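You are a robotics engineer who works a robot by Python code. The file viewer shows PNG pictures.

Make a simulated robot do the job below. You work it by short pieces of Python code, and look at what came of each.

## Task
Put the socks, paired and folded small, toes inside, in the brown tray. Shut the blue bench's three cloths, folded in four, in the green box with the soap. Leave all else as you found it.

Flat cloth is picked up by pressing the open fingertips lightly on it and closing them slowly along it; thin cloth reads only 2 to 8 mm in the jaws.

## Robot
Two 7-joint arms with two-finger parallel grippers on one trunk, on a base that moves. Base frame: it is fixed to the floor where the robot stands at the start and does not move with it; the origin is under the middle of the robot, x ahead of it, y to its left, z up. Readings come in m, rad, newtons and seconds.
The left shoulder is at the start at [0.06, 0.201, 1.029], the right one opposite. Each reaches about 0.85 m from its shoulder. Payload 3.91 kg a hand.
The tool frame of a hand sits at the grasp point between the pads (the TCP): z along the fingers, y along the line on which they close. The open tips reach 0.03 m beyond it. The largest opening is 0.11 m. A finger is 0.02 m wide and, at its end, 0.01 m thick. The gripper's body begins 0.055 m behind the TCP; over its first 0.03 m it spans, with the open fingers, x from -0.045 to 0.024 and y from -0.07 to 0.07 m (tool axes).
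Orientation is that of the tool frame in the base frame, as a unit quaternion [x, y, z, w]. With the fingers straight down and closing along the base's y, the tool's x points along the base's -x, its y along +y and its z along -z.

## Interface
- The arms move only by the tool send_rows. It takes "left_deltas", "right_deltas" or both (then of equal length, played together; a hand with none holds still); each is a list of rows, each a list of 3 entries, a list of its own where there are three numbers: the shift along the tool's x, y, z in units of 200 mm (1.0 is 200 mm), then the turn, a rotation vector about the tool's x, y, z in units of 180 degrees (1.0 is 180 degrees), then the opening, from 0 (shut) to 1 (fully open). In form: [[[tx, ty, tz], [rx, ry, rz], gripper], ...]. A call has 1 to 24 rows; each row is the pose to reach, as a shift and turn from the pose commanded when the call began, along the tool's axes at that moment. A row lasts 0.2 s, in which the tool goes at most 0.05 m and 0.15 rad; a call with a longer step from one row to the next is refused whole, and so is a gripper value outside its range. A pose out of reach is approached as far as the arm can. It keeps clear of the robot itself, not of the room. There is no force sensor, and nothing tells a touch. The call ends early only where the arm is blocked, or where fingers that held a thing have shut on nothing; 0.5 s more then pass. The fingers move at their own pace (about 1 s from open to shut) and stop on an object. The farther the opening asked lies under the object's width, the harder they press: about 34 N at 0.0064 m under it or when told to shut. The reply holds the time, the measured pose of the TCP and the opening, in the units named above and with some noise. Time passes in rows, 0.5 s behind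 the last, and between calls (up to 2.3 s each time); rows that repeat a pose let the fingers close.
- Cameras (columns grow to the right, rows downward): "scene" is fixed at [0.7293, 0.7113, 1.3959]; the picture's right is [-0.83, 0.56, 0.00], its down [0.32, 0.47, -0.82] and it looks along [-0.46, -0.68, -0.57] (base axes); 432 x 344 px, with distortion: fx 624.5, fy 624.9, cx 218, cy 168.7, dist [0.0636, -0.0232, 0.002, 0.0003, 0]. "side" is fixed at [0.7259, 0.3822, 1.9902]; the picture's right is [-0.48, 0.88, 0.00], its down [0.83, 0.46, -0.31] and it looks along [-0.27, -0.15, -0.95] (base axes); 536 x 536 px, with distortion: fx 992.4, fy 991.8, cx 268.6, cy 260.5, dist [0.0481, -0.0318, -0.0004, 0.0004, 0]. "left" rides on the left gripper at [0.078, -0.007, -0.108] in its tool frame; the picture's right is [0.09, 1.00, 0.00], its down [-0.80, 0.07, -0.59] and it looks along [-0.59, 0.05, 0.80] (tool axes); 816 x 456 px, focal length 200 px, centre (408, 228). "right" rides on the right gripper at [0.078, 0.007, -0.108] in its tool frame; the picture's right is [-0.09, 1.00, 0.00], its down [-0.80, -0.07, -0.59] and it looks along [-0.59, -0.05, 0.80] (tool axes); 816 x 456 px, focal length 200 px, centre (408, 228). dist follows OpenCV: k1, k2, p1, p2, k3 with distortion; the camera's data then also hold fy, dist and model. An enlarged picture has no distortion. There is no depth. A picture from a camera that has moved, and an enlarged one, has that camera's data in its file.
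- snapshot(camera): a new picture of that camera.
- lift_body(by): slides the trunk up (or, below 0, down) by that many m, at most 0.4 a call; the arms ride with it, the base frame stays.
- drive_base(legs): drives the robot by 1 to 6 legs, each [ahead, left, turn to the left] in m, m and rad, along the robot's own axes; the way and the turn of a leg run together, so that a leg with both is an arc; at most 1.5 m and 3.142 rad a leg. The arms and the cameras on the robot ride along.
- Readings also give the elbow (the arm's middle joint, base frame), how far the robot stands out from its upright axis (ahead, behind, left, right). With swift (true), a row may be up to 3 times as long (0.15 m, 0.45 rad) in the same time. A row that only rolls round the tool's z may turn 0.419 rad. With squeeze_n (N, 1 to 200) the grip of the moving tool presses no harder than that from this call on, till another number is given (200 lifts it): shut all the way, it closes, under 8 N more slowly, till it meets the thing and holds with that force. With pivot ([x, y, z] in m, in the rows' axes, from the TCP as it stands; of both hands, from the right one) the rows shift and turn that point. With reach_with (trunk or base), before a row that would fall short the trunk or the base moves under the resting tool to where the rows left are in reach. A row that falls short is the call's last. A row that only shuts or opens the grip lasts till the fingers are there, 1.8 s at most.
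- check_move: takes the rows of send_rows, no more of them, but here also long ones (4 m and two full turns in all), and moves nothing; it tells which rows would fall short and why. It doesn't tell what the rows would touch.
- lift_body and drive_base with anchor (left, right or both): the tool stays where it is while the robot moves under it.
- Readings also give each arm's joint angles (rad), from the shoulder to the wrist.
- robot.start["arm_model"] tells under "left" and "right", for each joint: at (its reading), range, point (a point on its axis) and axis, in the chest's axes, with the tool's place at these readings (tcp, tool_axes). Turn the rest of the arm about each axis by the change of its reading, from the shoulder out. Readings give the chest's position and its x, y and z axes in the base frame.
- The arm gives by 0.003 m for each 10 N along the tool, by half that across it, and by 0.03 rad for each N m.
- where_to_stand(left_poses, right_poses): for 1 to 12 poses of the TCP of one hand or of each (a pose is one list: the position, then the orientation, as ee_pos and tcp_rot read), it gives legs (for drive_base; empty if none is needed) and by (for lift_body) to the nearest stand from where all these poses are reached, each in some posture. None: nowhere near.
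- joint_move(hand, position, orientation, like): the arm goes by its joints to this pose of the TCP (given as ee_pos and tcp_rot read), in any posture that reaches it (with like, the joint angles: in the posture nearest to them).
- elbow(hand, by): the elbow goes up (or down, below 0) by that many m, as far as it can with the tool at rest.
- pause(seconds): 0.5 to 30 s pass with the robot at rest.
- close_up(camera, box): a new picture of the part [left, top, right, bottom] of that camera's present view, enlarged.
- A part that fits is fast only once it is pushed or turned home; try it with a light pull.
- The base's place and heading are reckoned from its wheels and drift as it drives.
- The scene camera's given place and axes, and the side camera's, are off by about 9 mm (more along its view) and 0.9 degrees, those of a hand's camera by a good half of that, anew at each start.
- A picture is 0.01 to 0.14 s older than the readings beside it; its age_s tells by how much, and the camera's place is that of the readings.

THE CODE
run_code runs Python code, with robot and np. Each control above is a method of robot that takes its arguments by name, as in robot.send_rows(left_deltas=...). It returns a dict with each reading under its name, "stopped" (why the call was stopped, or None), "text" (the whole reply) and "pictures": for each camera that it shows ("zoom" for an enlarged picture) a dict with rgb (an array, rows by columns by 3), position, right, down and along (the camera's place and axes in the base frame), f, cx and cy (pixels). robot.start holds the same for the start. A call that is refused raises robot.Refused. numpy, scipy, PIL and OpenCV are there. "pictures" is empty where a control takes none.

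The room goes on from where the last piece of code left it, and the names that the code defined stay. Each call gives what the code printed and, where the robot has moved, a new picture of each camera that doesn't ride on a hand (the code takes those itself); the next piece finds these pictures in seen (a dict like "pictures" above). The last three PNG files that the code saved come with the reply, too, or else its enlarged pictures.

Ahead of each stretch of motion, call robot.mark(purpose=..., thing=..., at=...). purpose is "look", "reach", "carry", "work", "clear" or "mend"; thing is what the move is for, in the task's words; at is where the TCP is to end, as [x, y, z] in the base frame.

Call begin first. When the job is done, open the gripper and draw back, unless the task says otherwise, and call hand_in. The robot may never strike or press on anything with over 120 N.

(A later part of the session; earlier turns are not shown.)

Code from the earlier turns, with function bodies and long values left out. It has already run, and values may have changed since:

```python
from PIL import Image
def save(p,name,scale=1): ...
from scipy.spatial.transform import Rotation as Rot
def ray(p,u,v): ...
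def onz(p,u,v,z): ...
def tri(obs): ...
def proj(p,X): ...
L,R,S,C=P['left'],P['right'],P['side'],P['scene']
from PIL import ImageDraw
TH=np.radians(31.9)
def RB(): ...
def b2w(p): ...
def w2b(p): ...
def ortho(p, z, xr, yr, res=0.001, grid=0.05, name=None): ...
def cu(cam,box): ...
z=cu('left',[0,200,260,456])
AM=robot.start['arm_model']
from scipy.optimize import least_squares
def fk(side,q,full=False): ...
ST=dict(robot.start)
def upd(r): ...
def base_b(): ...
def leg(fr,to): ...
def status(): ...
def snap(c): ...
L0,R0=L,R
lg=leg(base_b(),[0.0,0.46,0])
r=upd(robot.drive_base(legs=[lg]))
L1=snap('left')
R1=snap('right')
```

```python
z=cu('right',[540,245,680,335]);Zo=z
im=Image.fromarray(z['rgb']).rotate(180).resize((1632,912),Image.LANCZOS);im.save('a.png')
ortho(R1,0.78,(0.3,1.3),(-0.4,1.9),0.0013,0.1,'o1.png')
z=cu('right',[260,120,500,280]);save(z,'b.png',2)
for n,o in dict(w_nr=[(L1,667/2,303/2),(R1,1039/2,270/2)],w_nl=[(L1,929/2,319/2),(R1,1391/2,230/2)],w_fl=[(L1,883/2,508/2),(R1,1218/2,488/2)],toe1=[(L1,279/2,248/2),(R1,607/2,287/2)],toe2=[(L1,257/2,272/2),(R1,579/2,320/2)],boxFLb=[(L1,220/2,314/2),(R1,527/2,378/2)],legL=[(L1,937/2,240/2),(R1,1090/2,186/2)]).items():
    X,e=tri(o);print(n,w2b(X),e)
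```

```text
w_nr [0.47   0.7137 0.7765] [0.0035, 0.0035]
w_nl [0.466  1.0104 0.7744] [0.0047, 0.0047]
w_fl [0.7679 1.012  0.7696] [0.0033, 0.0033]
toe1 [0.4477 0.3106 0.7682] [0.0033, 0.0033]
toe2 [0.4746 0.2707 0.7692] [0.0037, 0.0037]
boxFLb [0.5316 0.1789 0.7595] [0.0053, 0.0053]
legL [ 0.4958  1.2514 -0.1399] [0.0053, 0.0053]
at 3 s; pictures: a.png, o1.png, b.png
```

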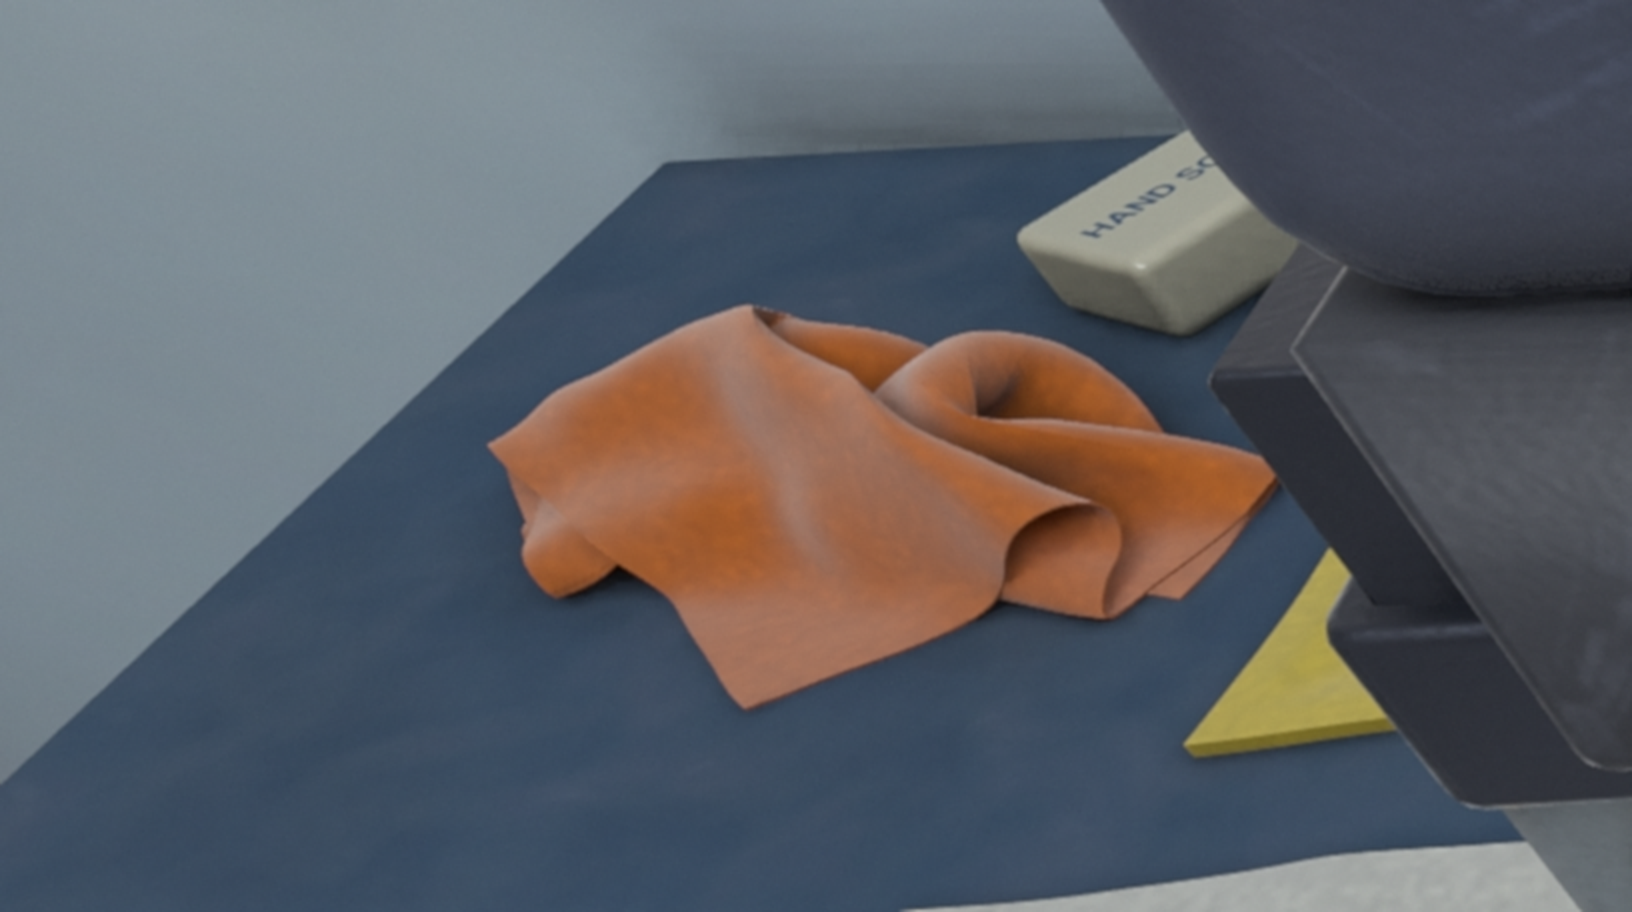

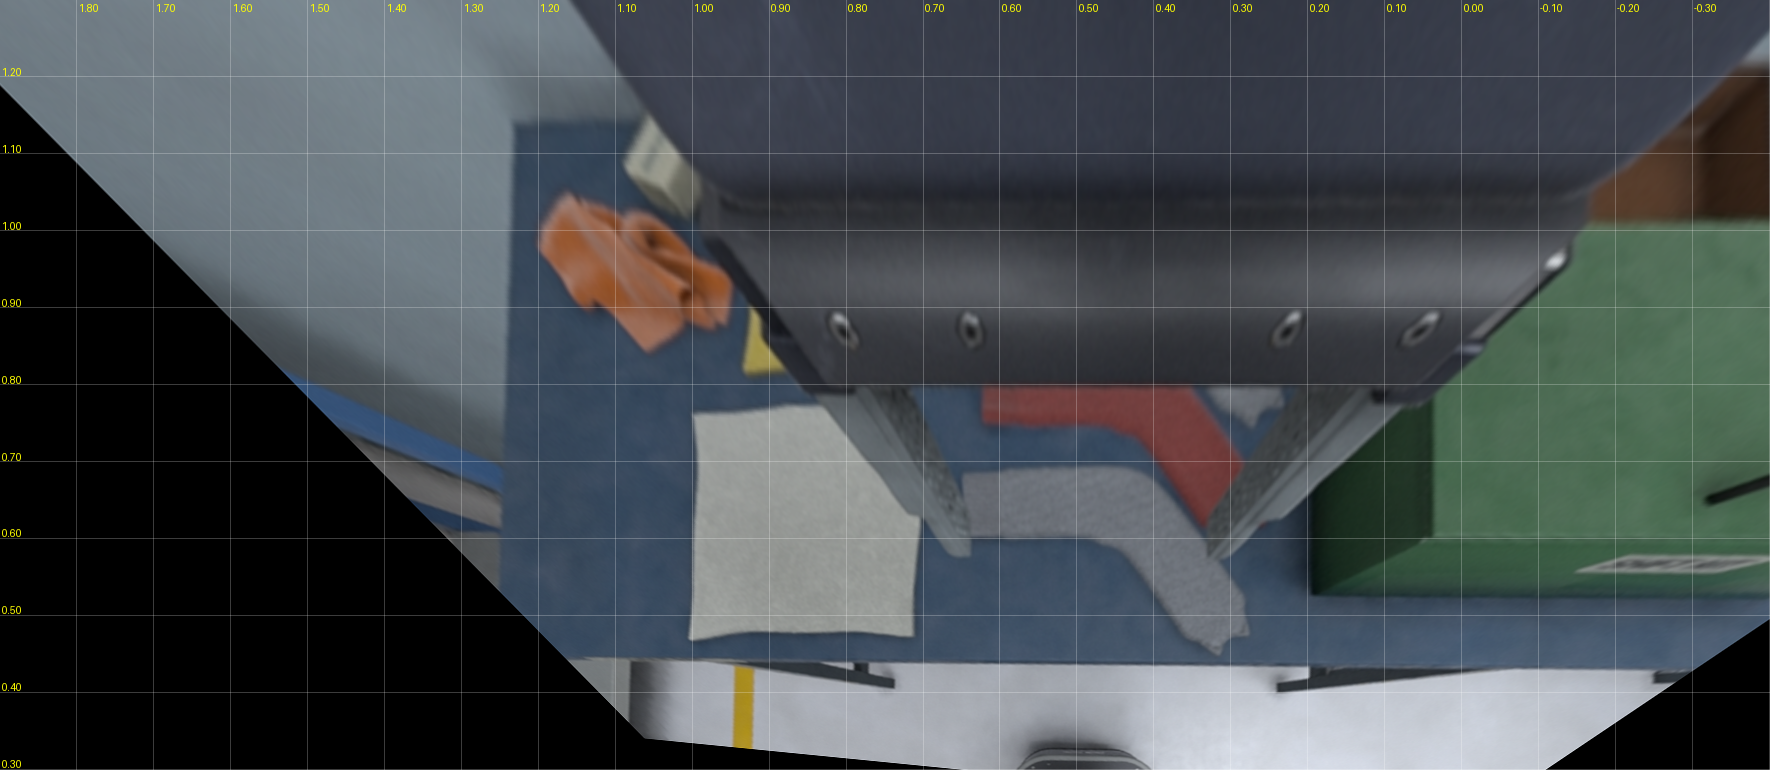

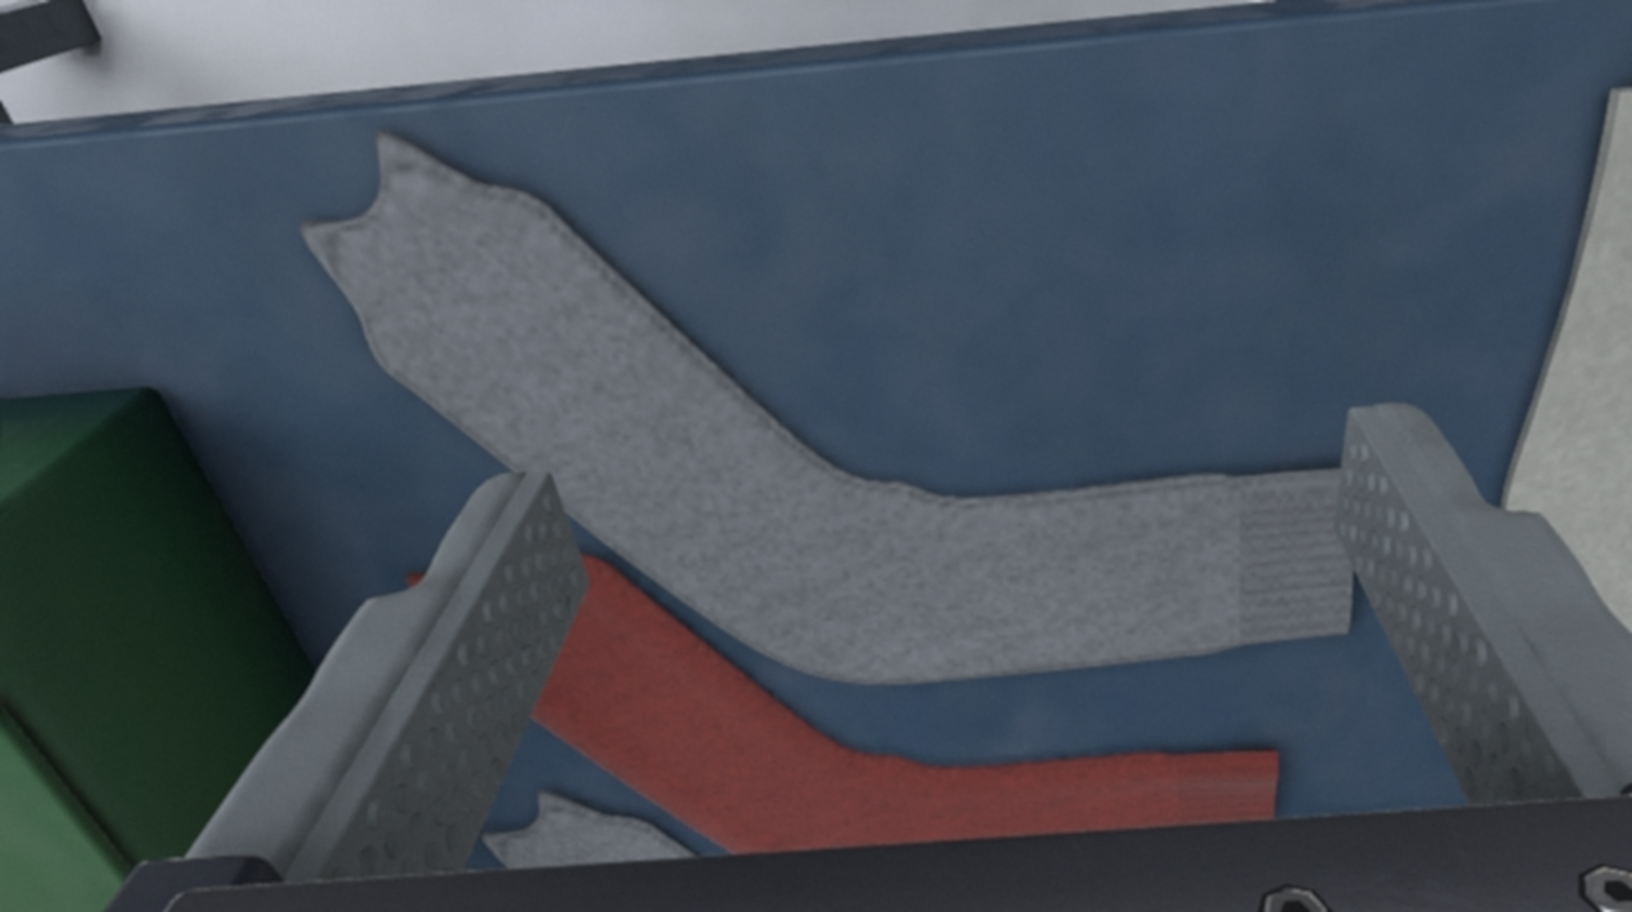

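```python
def tool(side,st=None):
    st=st or ST
    return np.array(st[side+'_ee_pos'],float),Rot.from_quat(st[side+'_tcp_rot']).as_matrix()
def tips(side,w=None):
    p,Rm=tool(side);w=ST[side+'_width'] if w is None else w
    out=[]
    for s in (-1,1):
        out.append([p+Rm@np.array([x,s*(w/2+dy),0.03]) for x,dy in [(-.01,0),(.01,0),(.01,.01),(-.01,.01)]])
    return np.array(out)
ims=[]
for side in ['left','right']:
    p=snap(side)
    for k in range(2):
        T=tips(side)[k];uv,_=proj(p,T);c=uv.mean(0)
        z=cu(side,[c[0]-60,c[1]-25,c[0]+60,c[1]+42]);uvz,_=proj(z,T)
        im=Image.fromarray(z['rgb']);d=ImageDraw.Draw(im);d.polygon([tuple(x) for x in uvz],outline='red');ims.append(im)
        print(side,k,uvz.round(1).tolist(),z['f'],z['cx'],z['cy'])
M=Image.new('RGB',(1632,912))
for i,im in enumerate(ims): M.paste(im,((i%2)*816,(i//2)*456))
M.save('a.png')
```

```text
left 0 [[466.8, 252.2], [445.2, 95.6], [352.2, 88.1], [380.7, 245.8]] 1363.4 938.4 381.0
left 1 [[345.5, 245.1], [394.6, 99.3], [480.4, 106.2], [425.5, 251.0]] 1363.4 -95.2 306.2
right 0 [[475.2, 244.1], [426.3, 97.4], [340.3, 104.3], [395.1, 250.1]] 1363.4 911.2 313.0
right 1 [[356.8, 257.7], [378.9, 99.9], [472.4, 92.4], [443.2, 251.3]] 1363.4 -122.4 394.6
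at 3 s; pictures: a.png
```

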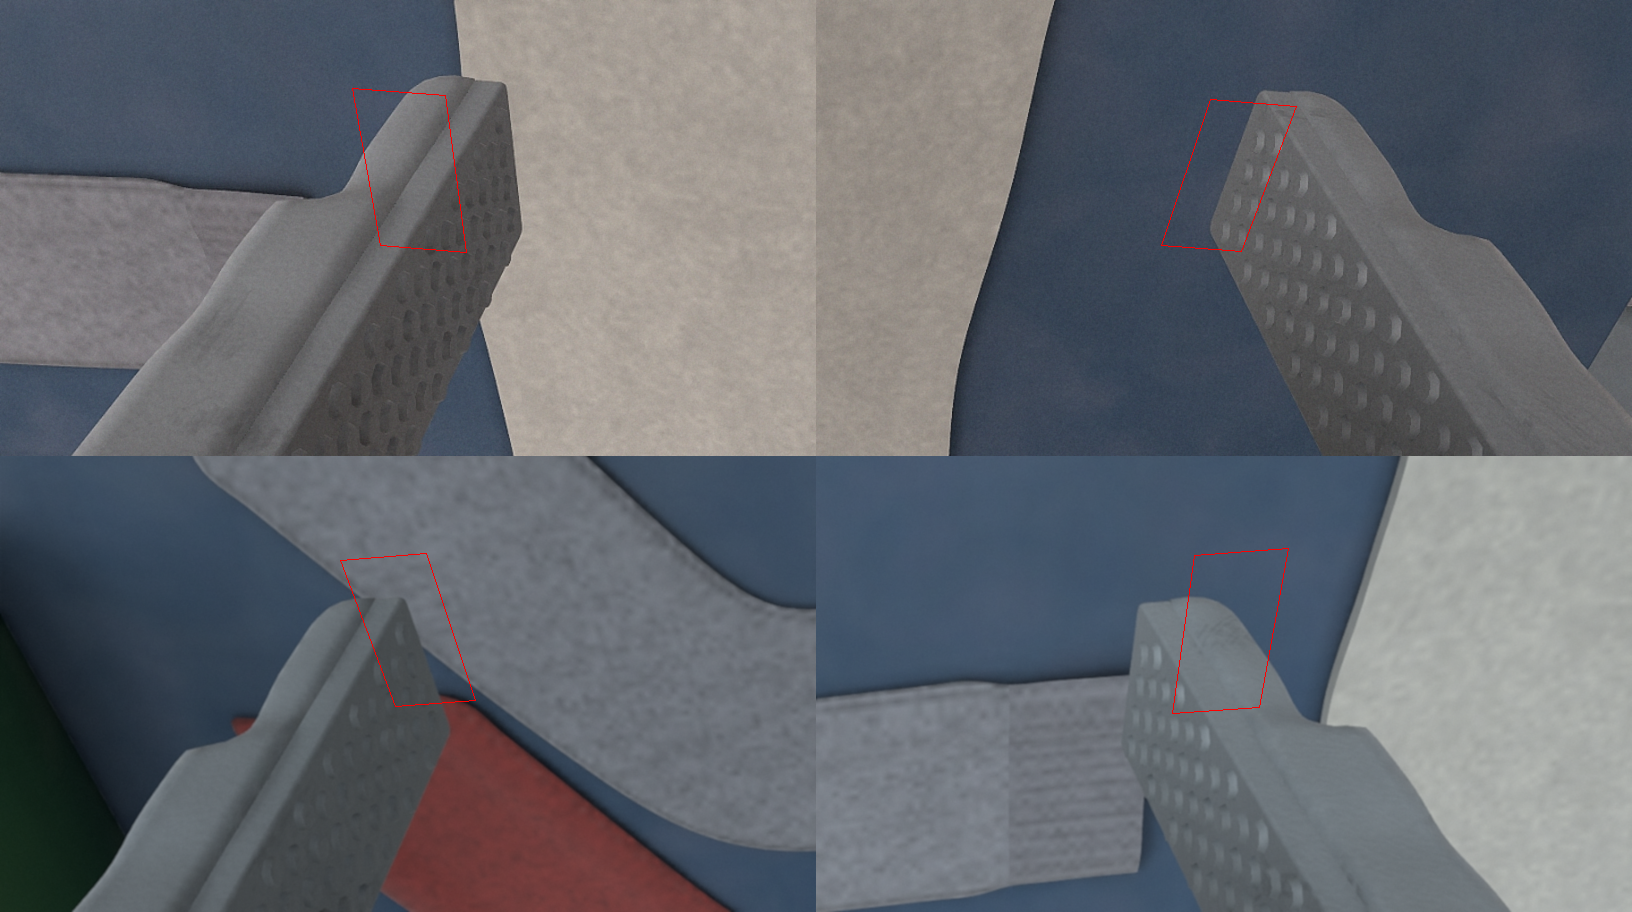

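```python
CAL={'left':np.zeros(6),'right':np.zeros(6)}
def cor(p,side,c=None):
    c=CAL[side] if c is None else c
    A=np.stack([p['right'],p['down'],p['along']],1).astype(float)
    q=dict(p);q['position']=np.array(p['position'])+A@c[:3]
    B=A@Rot.from_rotvec(c[3:]).as_matrix();q['right'],q['down'],q['along']=B[:,0],B[:,1],B[:,2]
    return q
def toolcam(side,f,cx,cy):
    p=snap(side);tp,Rm=tool(side)
    return dict(position=Rm.T@(p['position']-tp),right=Rm.T@p['right'],down=Rm.T@p['down'],along=Rm.T@p['along'],f=f,cx=cx,cy=cy)
TC={}
for s in ['left','right']:
    cs=[toolcam(s,200.5,408,228) for i in range(6)]
    TC[s]={k:np.mean([c[k] for c in cs],0) for k in cs[0]};print(TC[s])
def tc(s,f,cx,cy): d=dict(TC[s]);d.update(f=f,cx=cx,cy=cy);return d
tipobs=[('left',tc('left',1363.4,938.4,381.0),[-.01,-.055,.03],(523,232)),('left',tc('left',1363.4,938.4,381.0),[.01,-.055,.03],(506,81)),
('left',tc('left',1363.4,-95.2,306.2),[-.01,.055,.03],(393,231)),('left',tc('left',1363.4,-95.2,306.2),[.01,.055,.03],(444,88)),
('right',tc('right',1363.4,911.2,313.0),[-.01,-.055,.03],(450,277)),('right',tc('right',1363.4,911.2,313.0),[.01,-.055,.03],(404,140)),
('right',tc('right',1363.4,-122.4,394.6),[-.01,.055,.03],(305,294)),('right',tc('right',1363.4,-122.4,394.6),[.01,.055,.03],(323,147))]
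screws={'left':[(598,531),(718,539),(995,556),(1103,564)],'right':[(557,583),(661,578),(928,560),(1042,553)]}
h=lambda u,v:(u/2,v/2)
# feature: (plane offset above bench or None, obs)
FE=[(0,[('left',L0,h(405,357)),('right',R0,h(709,393))]),
(None,[('left',L0,h(394,466)),('right',R0,h(763,516))]),
(None,[('left',L0,h(662,357)),('right',R0,h(1188,321))]),
(None,[('left',L0,h(104,631)),('right',R0,h(369,714))]),
(None,[('left',L0,h(168,598)),('right',R0,h(434,677))]),
(0.003,[('left',L1,h(667,303)),('right',R1,h(1039,270))]),
(0.003,[('left',L1,h(929,319)),('right',R1,h(1391,230))]),
(0.003,[('left',L1,h(883,508)),('right',R1,h(1218,488))]),
(0.002,[('left',L1,h(279,248)),('right',R1,h(607,287))]),
(0.002,[('left',L1,h(257,272)),('right',R1,h(579,320))]),
(0.0,[('left',L1,h(220,314)),('right',R1,h(527,378))]),
('floor',[('left',L1,h(366,176)),('right',R1,h(500,239))]),
('floor',[('left',L1,h(373,193)),('right',R1,h(507,252))]),
('floor',[('left',L1,h(933,247)),('right',R1,h(1087,194))]),
]
def calib(FE,extra=None,verbose=True):
    X0=[tri([(cor(p,s),*uv) for s,p,uv in o])[0] for _,o in FE]
    def res(x,parts=False):
        c={'left':x[:6],'right':x[6:12]};z0=x[12];sc=x[13:17];dt=x[17:20];X=x[20:].reshape(-1,3);r=[]
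        for s in c: r+=list(c[s][:3]/0.004)+list(c[s][3:]/0.007)
        r+=list(dt/0.0005)+[(sc[0]-0.024)/0.003,(sc[1]+0.06)/0.005]
        a=[]
        for s,p,Q,uv in tipobs:
            Q=np.array(Q)+np.array([np.sign(Q[0])*dt[0],np.sign(Q[1])*dt[1],dt[2]])
            a+=list((proj(cor(p,s,c[s]),Q)[0]-uv)/2.5)
        b=[]
        for s in c:
            for y,uv in zip([-sc[2],-sc[3],sc[3],sc[2]],screws[s]):
                b+=list((proj(cor(TC[s],s,c[s]),[sc[0],y,sc[1]])[0]-np.array(uv)/2)/0.6)
        f=[]
        for (pl,o),Q in zip(FE,X):
            if pl=='floor': f.append(Q[2]/0.003)
            elif pl is not None: f.append((Q[2]-z0-pl)/0.001)
            for s,p,uv in o: f+=list((proj(cor(p,s,c[s]),Q)[0]-uv)/(0.6*max(1,p['f']/400)))
        if extra: r+=extra(x)
        if parts: return r,a,b,f
        return np.array(r+a+b+f)
    x0=np.r_[CAL['left'],CAL['right'],0.775,0.024,-0.06,0.045,0.025,0,0,0,np.ravel(X0)]
    so=least_squares(res,x0,loss='soft_l1',x_scale=0.002);x=so.x
    sd=np.sqrt(np.diag(np.linalg.inv(so.jac.T@so.jac)))
    CAL['left'],CAL['right']=x[:6],x[6:12]
    if verbose:
        print(x[:6],x[6:12],'z0',x[12],sd[12],x[13:20]);print(sd[:12])
        for a in res(x,True): print(np.round(a,1))
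    return x
x=calib(FE)
```

```text
{'position': array([ 0.0781, -0.0066, -0.1085]), 'right': array([0.0869, 0.9962, 0.0009]), 'down': array([-0.801 ,  0.0704, -0.5946]), 'along': array([-0.5923,  0.0509,  0.8041]), 'f': np.float64(200.5), 'cx': np.float64(408.0), 'cy': np.float64(228.0)}
{'position': array([ 0.0771,  0.0061, -0.1086]), 'right': array([-0.0876,  0.9961,  0.0005]), 'down': array([-0.8008, -0.0701, -0.5948]), 'along': array([-0.5926, -0.0525,  0.8039]), 'f': np.float64(200.5), 'cx': np.float64(408.0), 'cy': np.float64(228.0)}
[-0.0056  0.0012 -0.0011 -0.0039 -0.0031 -0.0054] [ 0.0018 -0.0042 -0.0048 -0.0011  0.0148  0.0007] z0 0.7980920531811225 0.0020125112100023413 [ 0.0225 -0.0627  0.0452  0.0248 -0.0002 -0.0001  0.    ]
[0.0002 0.0008 0.0014 0.0043 0.0013 0.0014 0.0003 0.0008 0.0014 0.0047
 0.0016 0.0016]
[-1.4  0.3 -0.3 -0.6 -0.4 -0.8  0.5 -1.  -1.2 -0.2  2.1  0.1 -0.4 -0.2
  0.1 -0.5 -0.5]
[-0.1  0.6  0.2 -0.1  0.  -0.   0.3  0.3  0.3 -0.2 -0.1 -0.3 -0.1 -0.3
  0.1  0.2]
[ 0.2 -0.3 -0.5 -0.5 -0.2  0.4  0.2 -0.4 -0.5  0.2  0.6 -0.9  0.2  0.7
 -0.5  0.8]
[ 0.1  0.1  0.5 -0.2 -0.5 -0.1  1.2 -0.  -0.9 -0.   0.7 -0.1 -0.5  0.1
 -0.5 -0.1  0.5  0.1 -0.5 -0.1  0.5 -0.4 -0.6 -0.5  0.5  0.6  0.3  0.4
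  0.4 -0.3 -0.4 -0.1 -0.1  0.4  0.1 -0.2 -0.1 -0.2 -0.2  0.2  0.2  0.2
  0.5 -0.2 -0.4  0.1 -0.1 -0.2  0.8  0.1 -0.6 -0.1 -0.8  0.5  0.7 -0.5
 -0.1 -0.4 -0.6  0.7  0.6  0.1  0.3 -0.3 -0.2  0.2]
at 3 s; pictures: none, as the robot has not moved
```

```python
ZT=0.798
def snapc(side): return cor(snap(side),side)
def cuc(side,box): return cor(cu(side,box),side)
ortho(cor(L0,'left'),ZT,(0.38,1.2),(-0.4,1.3),0.001,0.05,'o0.png')
ortho(cor(L1,'left'),ZT,(0.38,1.2),(-0.4,1.3),0.001,0.05,'o1.png')
ortho(cor(R1,'right'),ZT,(0.38,1.2),(-0.4,1.3),0.001,0.05,'o2.png')
for (pl,o) in FE: print(w2b(tri([(cor(p,s),*uv) for s,p,uv in o])[0]))
```

```text
[ 0.4306 -0.3402  0.7984]
[ 0.5116 -0.3208  0.9237]
[0.54   0.0011 0.9282]
[ 0.5145 -1.3121  0.8469]
[ 0.5198 -1.0636  0.8481]
[0.4627 0.713  0.7993]
[0.4562 0.9943 0.8024]
[0.7402 0.9962 0.8004]
[0.4415 0.3349 0.7996]
[0.4663 0.2993 0.8021]
[0.5182 0.2184 0.7966]
[ 0.4602 -0.3115 -0.0265]
[ 0.492  -0.2944 -0.0044]
[0.496  1.1927 0.0043]
at 3 s; pictures: o0.png, o1.png, o2.png
```

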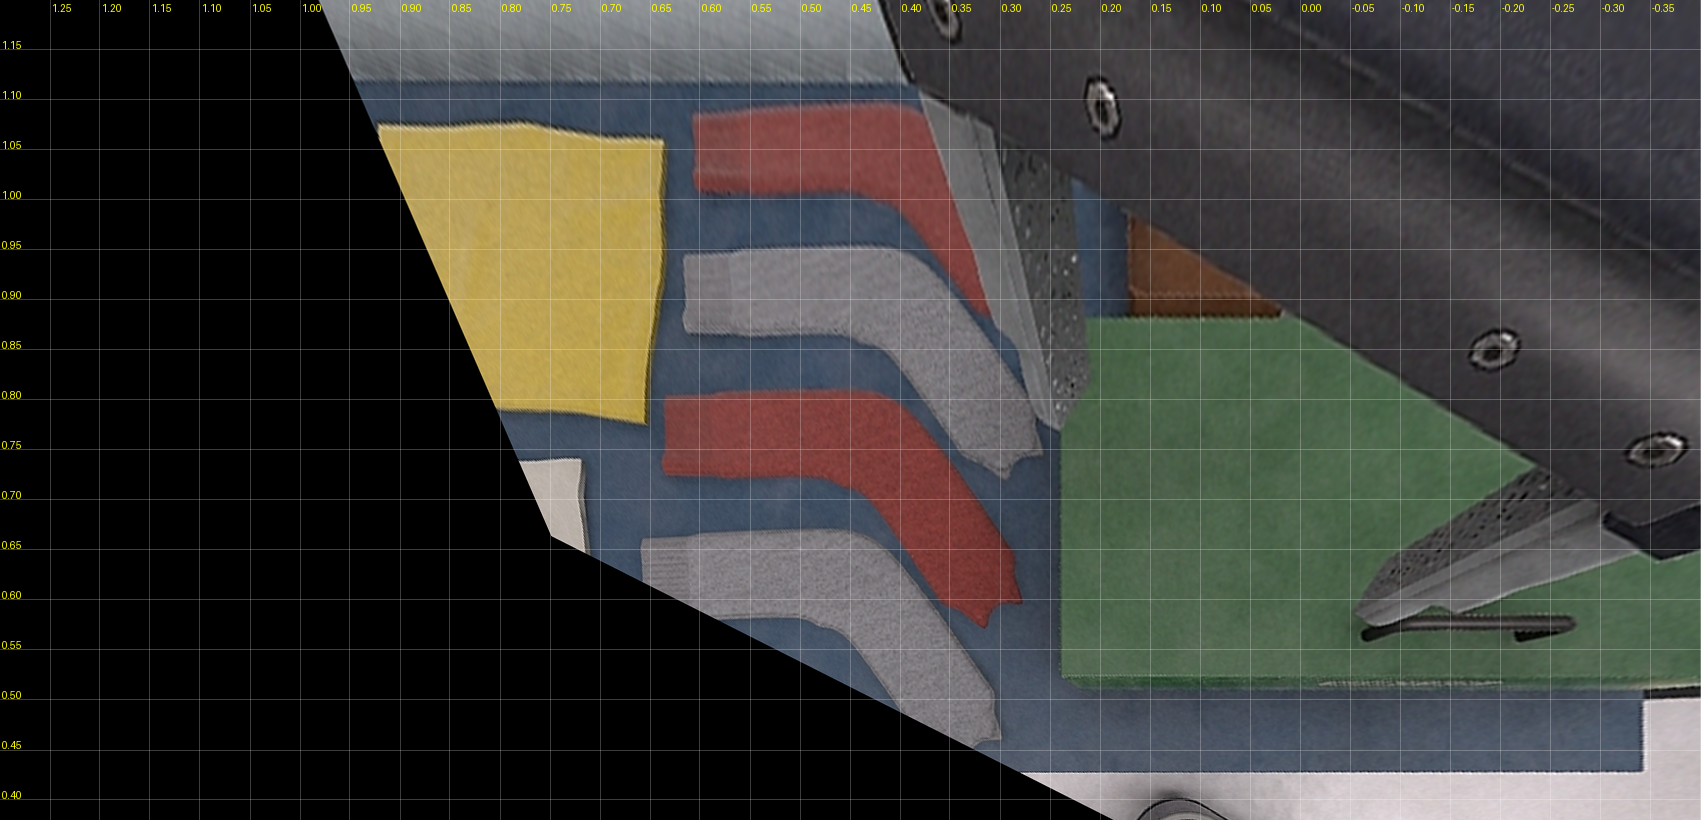

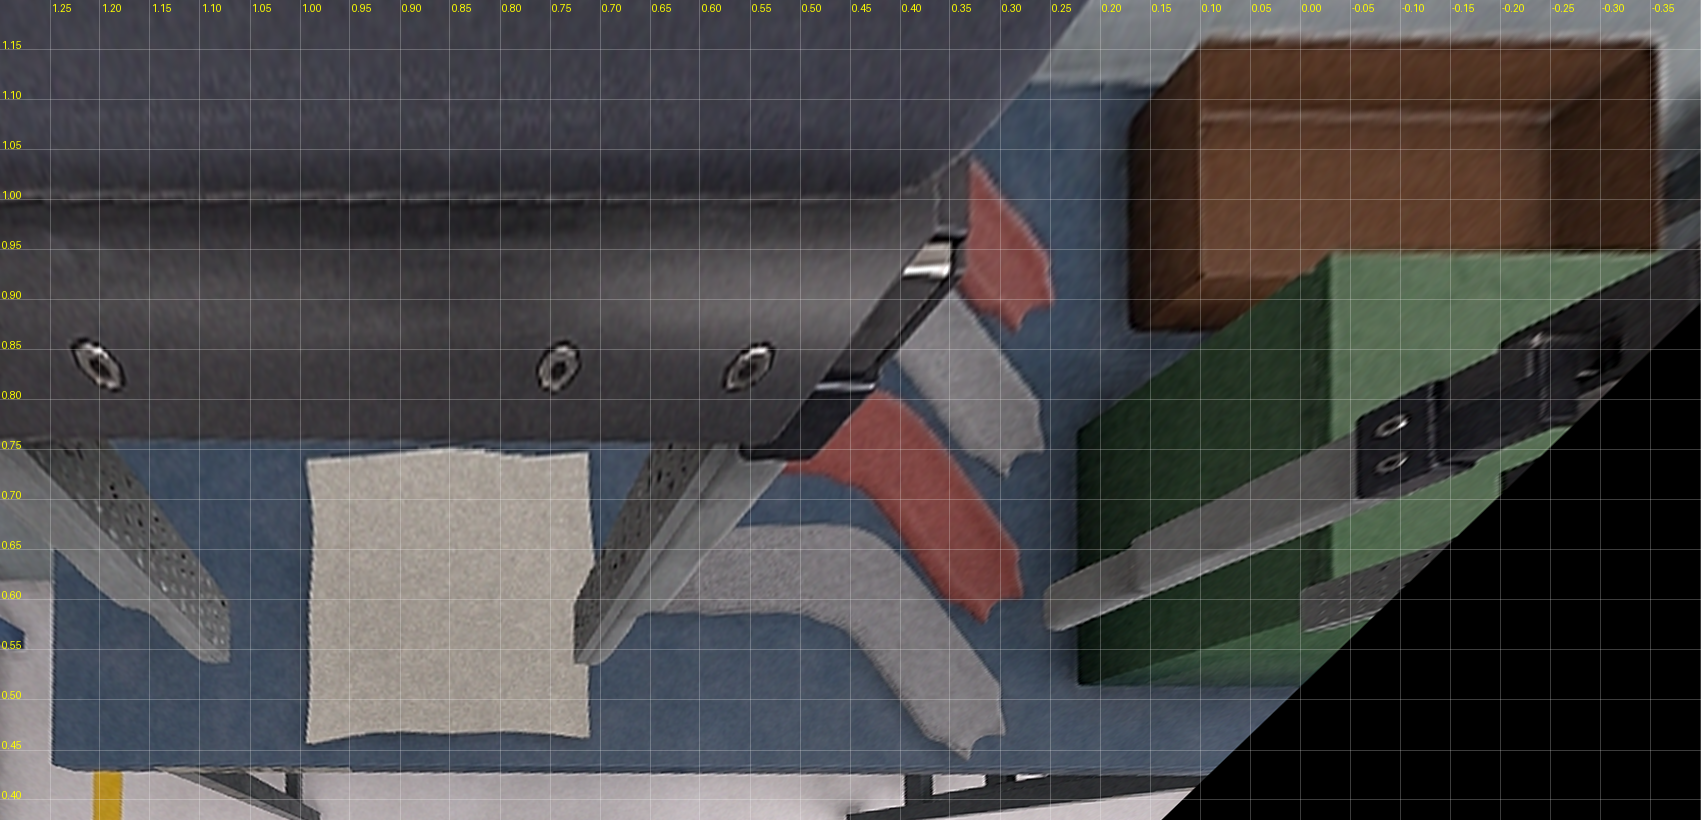

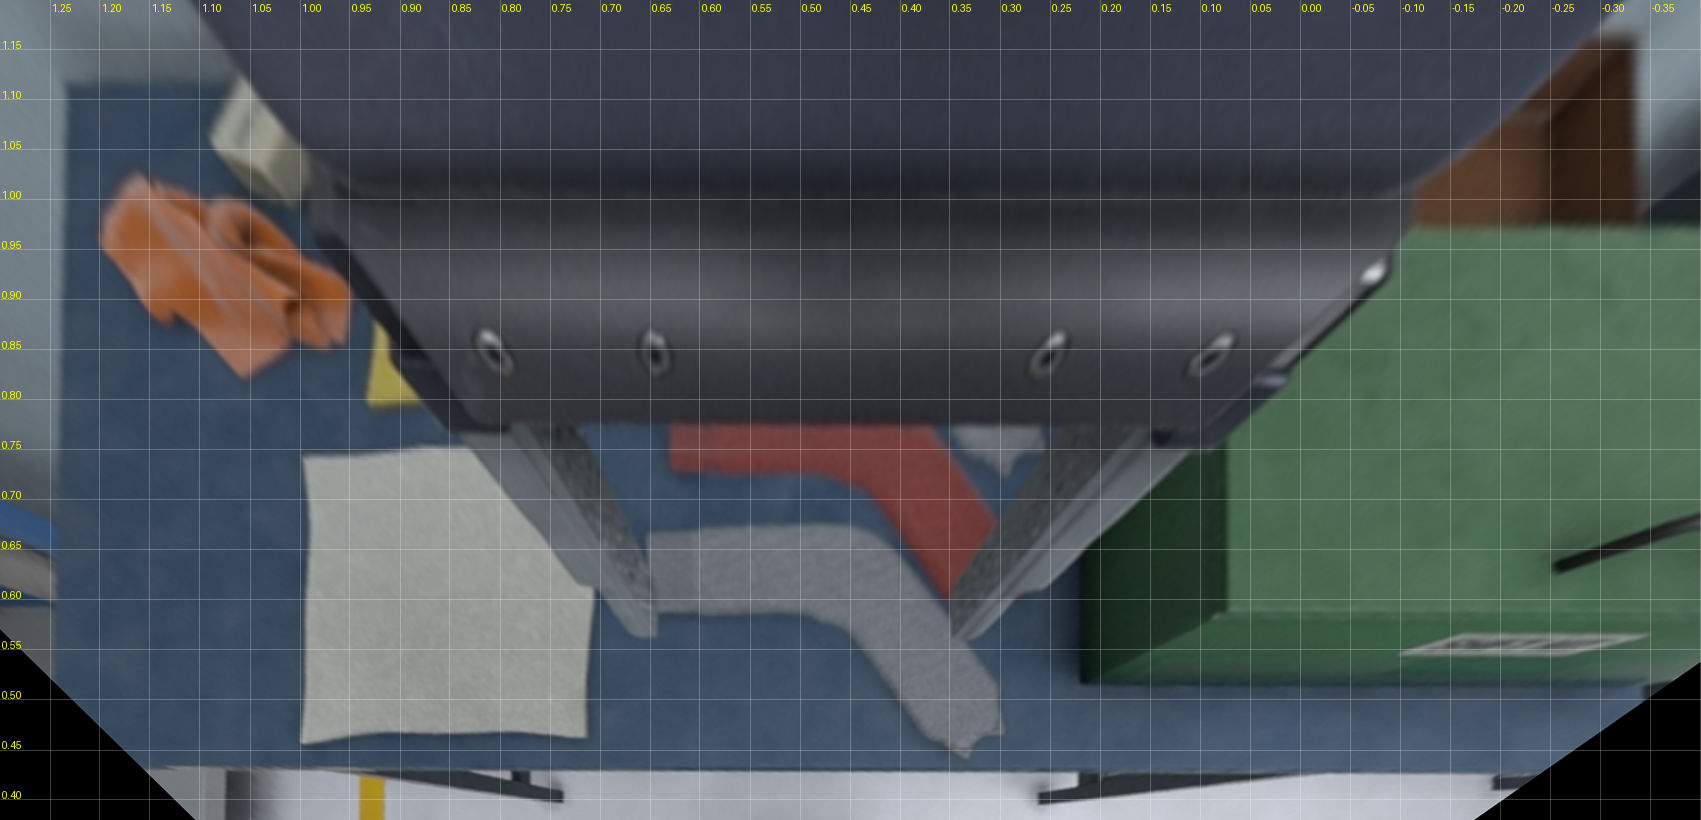

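```python
from scipy.interpolate import PchipInterpolator, CubicSpline
RD=np.diag([-1.,1,-1])
def ori(yaw=0,lean=0,toward=0):
    # bench frame; yaw about z; fingers lean by `lean` deg toward azimuth `toward`
    t=np.radians(toward);ax=np.array([np.sin(t),-np.cos(t),0])
    return Rot.from_rotvec(ax*np.radians(lean)).as_matrix()@Rot.from_euler('z',yaw,degrees=True).as_matrix()@RD
def tip2w(tip,Rb):
    Rw=RB()@Rb;return b2w(tip)-0.03*Rw[:,2],Rw
def pose7(tip,Rb):
    p,Rw=tip2w(tip,Rb);return list(map(float,np.r_[p,Rot.from_matrix(Rw).as_quat()]))
CMD={};GR={'left':1.0,'right':1.0}
def meas(n=4):
    a={s:[] for s in ('left','right')}
    for i in range(n):
        upd(robot.snapshot(camera='scene'))
        for s in a: a[s].append(tool(s))
    return {s:(np.mean([t[0] for t in a[s]],0),Rot.from_matrix(np.array([t[1] for t in a[s]])).mean().as_matrix()) for s in a}
def sync(sides=('left','right')):
    m=meas()
    for s in sides: CMD[s]=m[s]
def cur(side):
    p,Rw=CMD[side];return w2b(p+0.03*Rw[:,2]),RB().T@Rw
def mtip(side):
    p,Rw=tool(side);return w2b(p+0.03*Rw[:,2])
def curve(side,wps,start=None,M=200):
    # wps: list of (tip, R or None, width or None); smooth curve, param u in 0..len(wps)
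    p0,R0_=cur(side) if start is None else start[:2];g0=GR[side]*0.11 if start is None else start[2]
    Ps=[p0];Rs=[R0_];Gs=[g0]
    for w in wps:
        Ps.append(np.array(w[0],float));Rs.append(w[1] if len(w)>1 and w[1] is not None else Rs[-1]);Gs.append(w[2] if len(w)>2 and w[2] is not None else Gs[-1])
    return np.array(Ps),Rs,np.array(Gs)
def plan(d,v=0.04,w=0.12,n=None,ease=True,starts=None):
    cs={s:curve(s,d[s],None if not starts else starts.get(s)) for s in d}
    K=len(next(iter(cs.values()))[0]);assert all(len(c[0])==K for c in cs.values())
    seg=np.zeros(K-1)
    for Ps,Rs,Gs in cs.values():
        for i in range(K-1):
            seg[i]=max(seg[i],np.linalg.norm(Ps[i+1]-Ps[i])/v,Rot.from_matrix(Rs[i].T@Rs[i+1]).magnitude()/w,abs(Gs[i+1]-Gs[i])/0.025,1e-3)
    T=np.r_[0,np.cumsum(seg)]
    N=n or max(1,int(np.ceil(T[-1]*1.0+(1.5 if ease else 0))))
    while True:
        tt=np.arange(1,N+1)/N
        if ease and N>=3:
            vel=np.ones(N);vel[0]=0.5;vel[-1]=0.35
            if N>=6: vel[-2]=0.7
            tt=np.cumsum(vel)/vel.sum()
        tt=tt*T[-1];out={};ok=True
        for s,(Ps,Rs,Gs) in cs.items():
            pp=PchipInterpolator(T,Ps)(tt);gg=np.interp(tt,T,Gs);rr=[]
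            for t in tt:
                i=min(np.searchsorted(T,t,side='right')-1,K-2);a=(t-T[i])/seg[i]
                rr.append(Rs[i]@Rot.from_rotvec(a*Rot.from_matrix(Rs[i].T@Rs[i+1]).as_rotvec()).as_matrix())
            out[s]=list(zip(pp,rr,gg))
            prev=(Ps[0],Rs[0])
            for p,Rb,g in out[s]:
                if np.linalg.norm((p-0.03*Rb[:,2])-(prev[0]-0.03*prev[1][:,2]))>0.0485 or Rot.from_matrix(prev[1].T@Rb).magnitude()>0.145: ok=False
                prev=(p,Rb)
        if ok: return out
        N+=1
def torows(side,seq):
    p0,R0_=CMD[side];rows=[]
    for tip,Rb,g in seq:
        p,Rw=tip2w(tip,Rb)
        rows.append([(R0_.T@(p-p0)/0.2).tolist(),(Rot.from_matrix(R0_.T@Rw).as_rotvec()/np.pi).tolist(),float(np.clip(g/0.11,0,1))])
    return rows
def check(pl):
    N=len(next(iter(pl.values())));idx=list(range(N)) if N<=24 else sorted(set(np.linspace(0,N-1,24).round().astype(int)))
    r=robot.check_move(**{s+'_deltas':torows(s,[pl[s][i] for i in idx]) for s in pl});print('check',N,'rows:',r['text'][:700]);return r
def run(pl,verbose=True,**kw):
    N=len(next(iter(pl.values())));k=int(np.ceil(N/24));b=np.linspace(0,N,k+1).round().astype(int)
    for i in range(k):
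        r=upd(robot.send_rows(**{s+'_deltas':torows(s,pl[s][b[i]:b[i+1]]) for s in pl},**kw))
        for s in pl:
            tip,Rb,g=pl[s][b[i+1]-1];CMD[s]=tip2w(tip,Rb);GR[s]=float(np.clip(g/0.11,0,1))
        if r['stopped']:
            print('STOPPED',r['stopped'],r['text']);sync(list(pl));return r
    if verbose: rep(list(pl))
    extra=[l for l in r['text'].split('\n') if not any(l.startswith(k) for k in ('clock','left_','right_','trunk travel','robot x','stands out','chest '))]
    if extra: print(extra)
    return r
def rep(sides=('left','right')):
    for s in sides:
        p,Rw=tool(s);print(' t%.1f'%ST['clock'],s,'tip',mtip(s),'err mm',(1000*(mtip(s)-cur(s)[0])).round(1),'rot',round(Rot.from_matrix(CMD[s][1].T@Rw).magnitude(),4),'w',ST[s+'_width'],'chest z',ST['chest position'][2])
def cat(*pls):
    return {s:sum([p[s] for p in pls],[]) for s in pls[0]}
def ends(pl): return {s:pl[s][-1] for s in pl}
def mark(purpose,thing,tip,Rb=None):
    at=b2w(np.array(tip,float))+np.array([0,0,0.03]) if Rb is None else tip2w(tip,Rb)[0]
    robot.mark(purpose=purpose,thing=thing,at=[round(float(a),4) for a in at])
def drive(*targets,**kw):
    fr=base_b();legs=[]
    for t in targets: legs.append(leg(fr,t));fr=np.array(t,float)
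    r=upd(robot.drive_base(legs=legs,**kw));status();sync();return r
def ik(side,tip,Rb,base=None,dz=None,q0=None):
    base=base_b() if base is None else base;cz=ST['chest position'][2] if dz is None else 1.0283+dz
    Rc=Rot.from_euler('z',base[2]).as_matrix();o=np.array([base[0],base[1]+0.005,cz])
    p=Rc.T@(np.array(tip)-0.03*Rb[:,2]-o);Rt=Rc.T@Rb
    q0=np.array(ST[side+'_joint angles'] if q0 is None else q0);lo,hi=np.array(AM[side]['range']).T
    def f(q):
        a,B=fk(side,q);return np.r_[(a-p)*100,Rot.from_matrix(B.T@Rt).as_rotvec()*30,(q-q0)*0.02]
    so=least_squares(f,np.clip(q0,lo+.06,hi-.06),bounds=(lo+.05,hi-.05));return so.x,np.linalg.norm(so.fun[:3])/100,np.linalg.norm(so.fun[3:6])/30
sync()
print(ori(0,10,0)[:,2],ori(-52.6)[:,1])
B=[0.19,0.48,0]
for s,t,Rb in [('left',[0.907,0.577,ZT],ori(0,10)),('left',[0.907,0.56,ZT+.12],ori(0,12)),('right',[0.777,0.307,ZT],ori(-52.6)),('right',[0.495,0.345,ZT],ori(-52.6)),('left',[0.627,0.62,ZT],ori(0))]:
    print(s,ik(s,t,Rb,B))
print(robot.where_to_stand(left_poses=[pose7([0.907,0.577,ZT],ori(0,10)),pose7([0.627,0.62,ZT],ori(0))],right_poses=[pose7([0.777,0.307,ZT],ori(-52.6)),pose7([0.495,0.345,ZT],ori(-52.6))])['text'])
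```

```text
[ 0.1736  0.     -0.9848] [0.7944 0.6074 0.    ]
left (array([-0.198 ,  1.3772, -0.1381,  0.5328, -0.2602,  1.1312,  0.2475]), np.float64(5.582195968253764e-07), np.float64(1.0562282385487976e-06))
left (array([-0.2826,  1.249 , -0.1346,  0.4498, -0.2646,  1.3285,  0.2596]), np.float64(7.155776951600618e-07), np.float64(1.546116344462506e-06))
right (array([-0.3498,  1.0645, -0.5656,  1.2403,  0.1705,  0.938 ,  0.8618]), np.float64(8.205708547305911e-08), np.float64(1.749999323593457e-07))
right (array([-0.8391,  0.6953, -0.6936,  2.341 ,  0.2549,  0.3344,  0.9239]), np.float64(2.6596653311778005e-07), np.float64(9.874212234517357e-07))
left (array([-0.3641,  0.753 , -0.2598,  1.8794, -0.2954,  0.6079,  0.4171]), np.float64(2.563534988655656e-07), np.float64(1.11259354952984e-06))
legs: [[0.375, -0.075, 0.0]]
by: -0.2
at 3 s; pictures: scene, side
```

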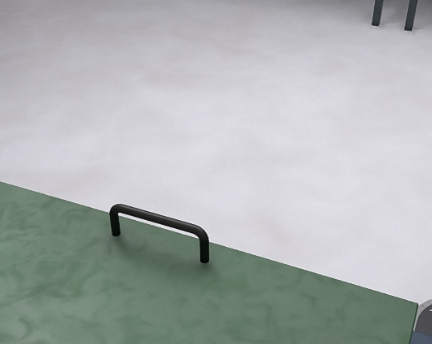

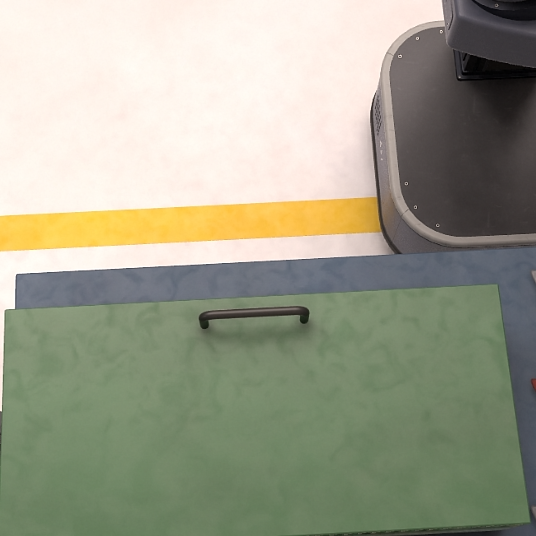

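```python
mark('reach','grey socks',[0.585,0.895,1.099])
drive([0.195,0.48,0])
L2=snap('left');R2=snap('right')
ortho(cor(L2,'left'),ZT,(0.38,1.2),(-0.4,1.3),0.001,0.05,'o1.png')
ortho(cor(R2,'right'),ZT,(0.38,1.2),(-0.4,1.3),0.001,0.05,'o2.png')
pl=plan({'left':[([0.90,0.58,ZT+.11],ori(0,10),0.04)],'right':[([0.775,0.325,ZT+.11],ori(-52.6),0.04)]})
check(pl)
```

```text
t 4.7 stopped None base [ 0.1978  0.4845 -0.0028] chest z 1.0283
  left [0.5867 0.8983 1.1299] w 0.11 q [0.108, 0.094, -0.188, 1.4, -0.316, 1.546, -0.304] elb [0.2884 0.804  1.344 ]
  right [0.6367 0.5358 1.0653] w 0.11 q [-0.937, 0.7, -0.396, 1.309, -0.037, 1.375, 0.613] elb [0.3848 0.3589 1.332 ]
check 14 rows: every row is in reach
at 5 s; pictures: scene, side, o1.png, o2.png
```

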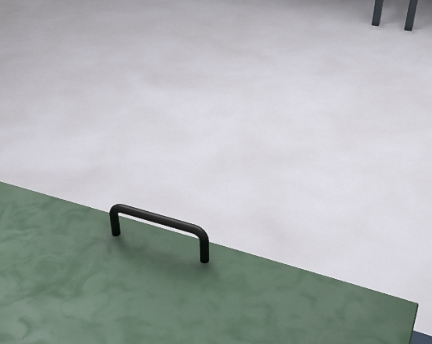

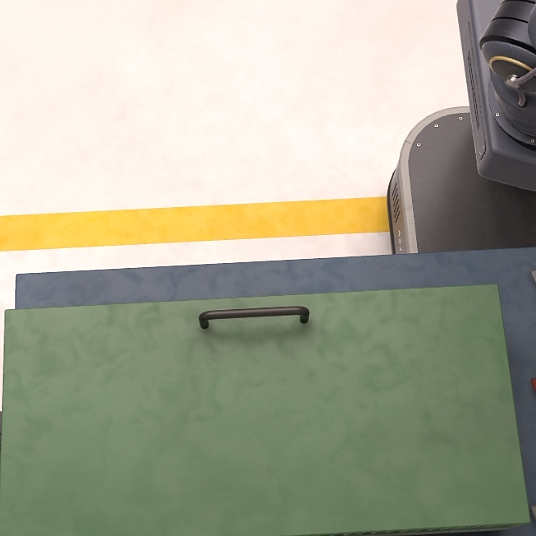

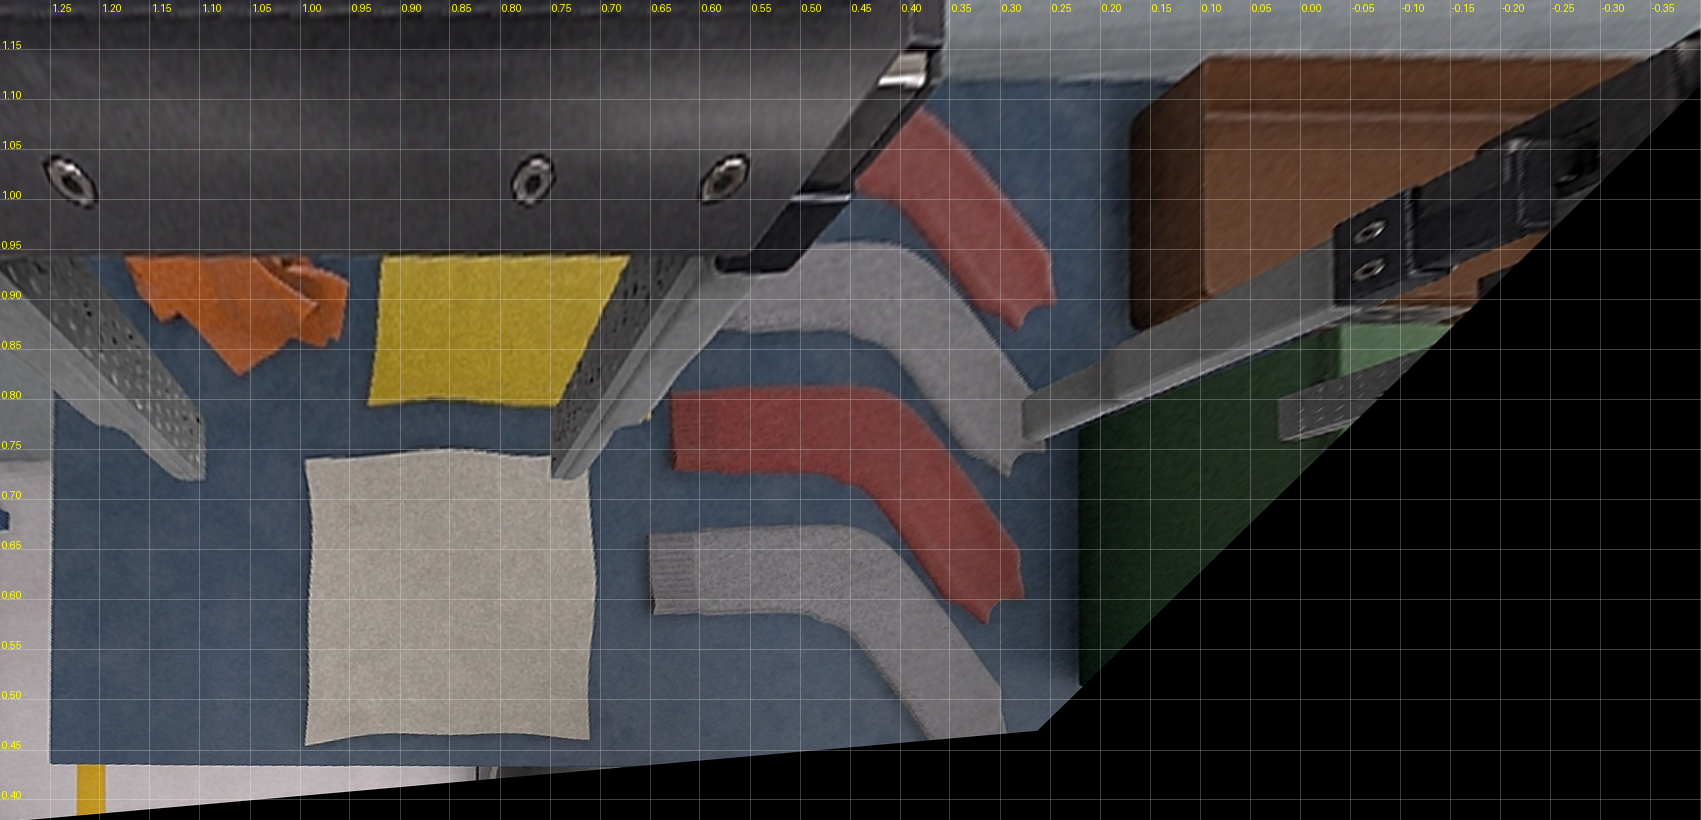

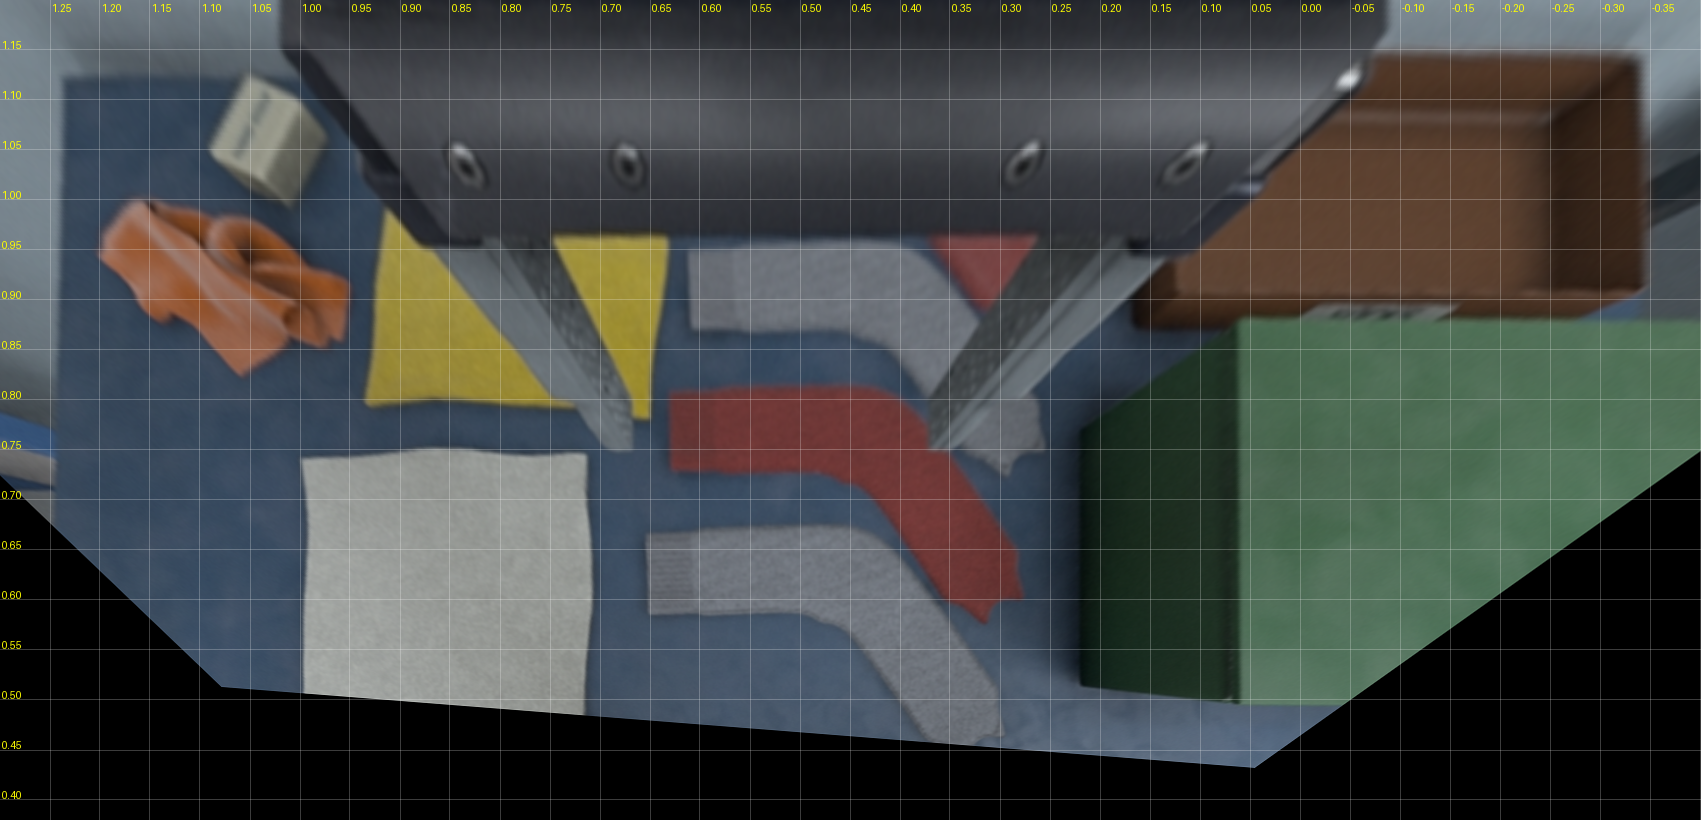

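```python
mark('reach','grey sock',[0.90,0.58,ZT+.11])
run(pl)
L3=snap('left');R3=snap('right')
def view(p,name,scale=2,pts=None):
    im=Image.fromarray(p['rgb'].astype(np.uint8)).resize((int(816*scale),int(456*scale)),Image.LANCZOS)
    if pts is not None:
        d=ImageDraw.Draw(im)
        for u,v in (proj(p,b2w(np.array(pts)))[0]+0.5)*scale-0.5: d.ellipse([u-3,v-3,u+3,v+3],outline='lime')
    im.rotate(180).save(name)
save(L3,'left.png',2);save(R3,'right.png',2)
def two(pl_,pr_,z,xr,yr,res=0.0006,grid=0.05,name='o1.png'):
    a=ortho(pl_,z,xr,yr,res,grid);b=ortho(pr_,z,xr,yr,res,grid)
    M=Image.new('RGB',(a.width*2+6,a.height));M.paste(a,(0,0));M.paste(b,(a.width+6,0));M.save(name)
two(cor(L3,'left'),cor(R3,'right'),ZT+.003,(0.55,1.1),(0.2,0.75))
```

```text
t9.1 left tip [0.9013 0.5799 0.9072] err mm [ 1.3 -0.1 -0.8] rot 0.0063 w 0.0388 chest z 1.0283
 t9.1 right tip [0.7757 0.3249 0.9078] err mm [ 0.7 -0.1 -0.2] rot 0.0062 w 0.039 chest z 1.0283
["left joints allow a turn about the tool's z of: [3.316, -2.967]", "right joints allow a turn about the tool's z of: [2.443, -4.363]"]
at 9 s; pictures: scene, side, left.png, right.png, o1.png
```

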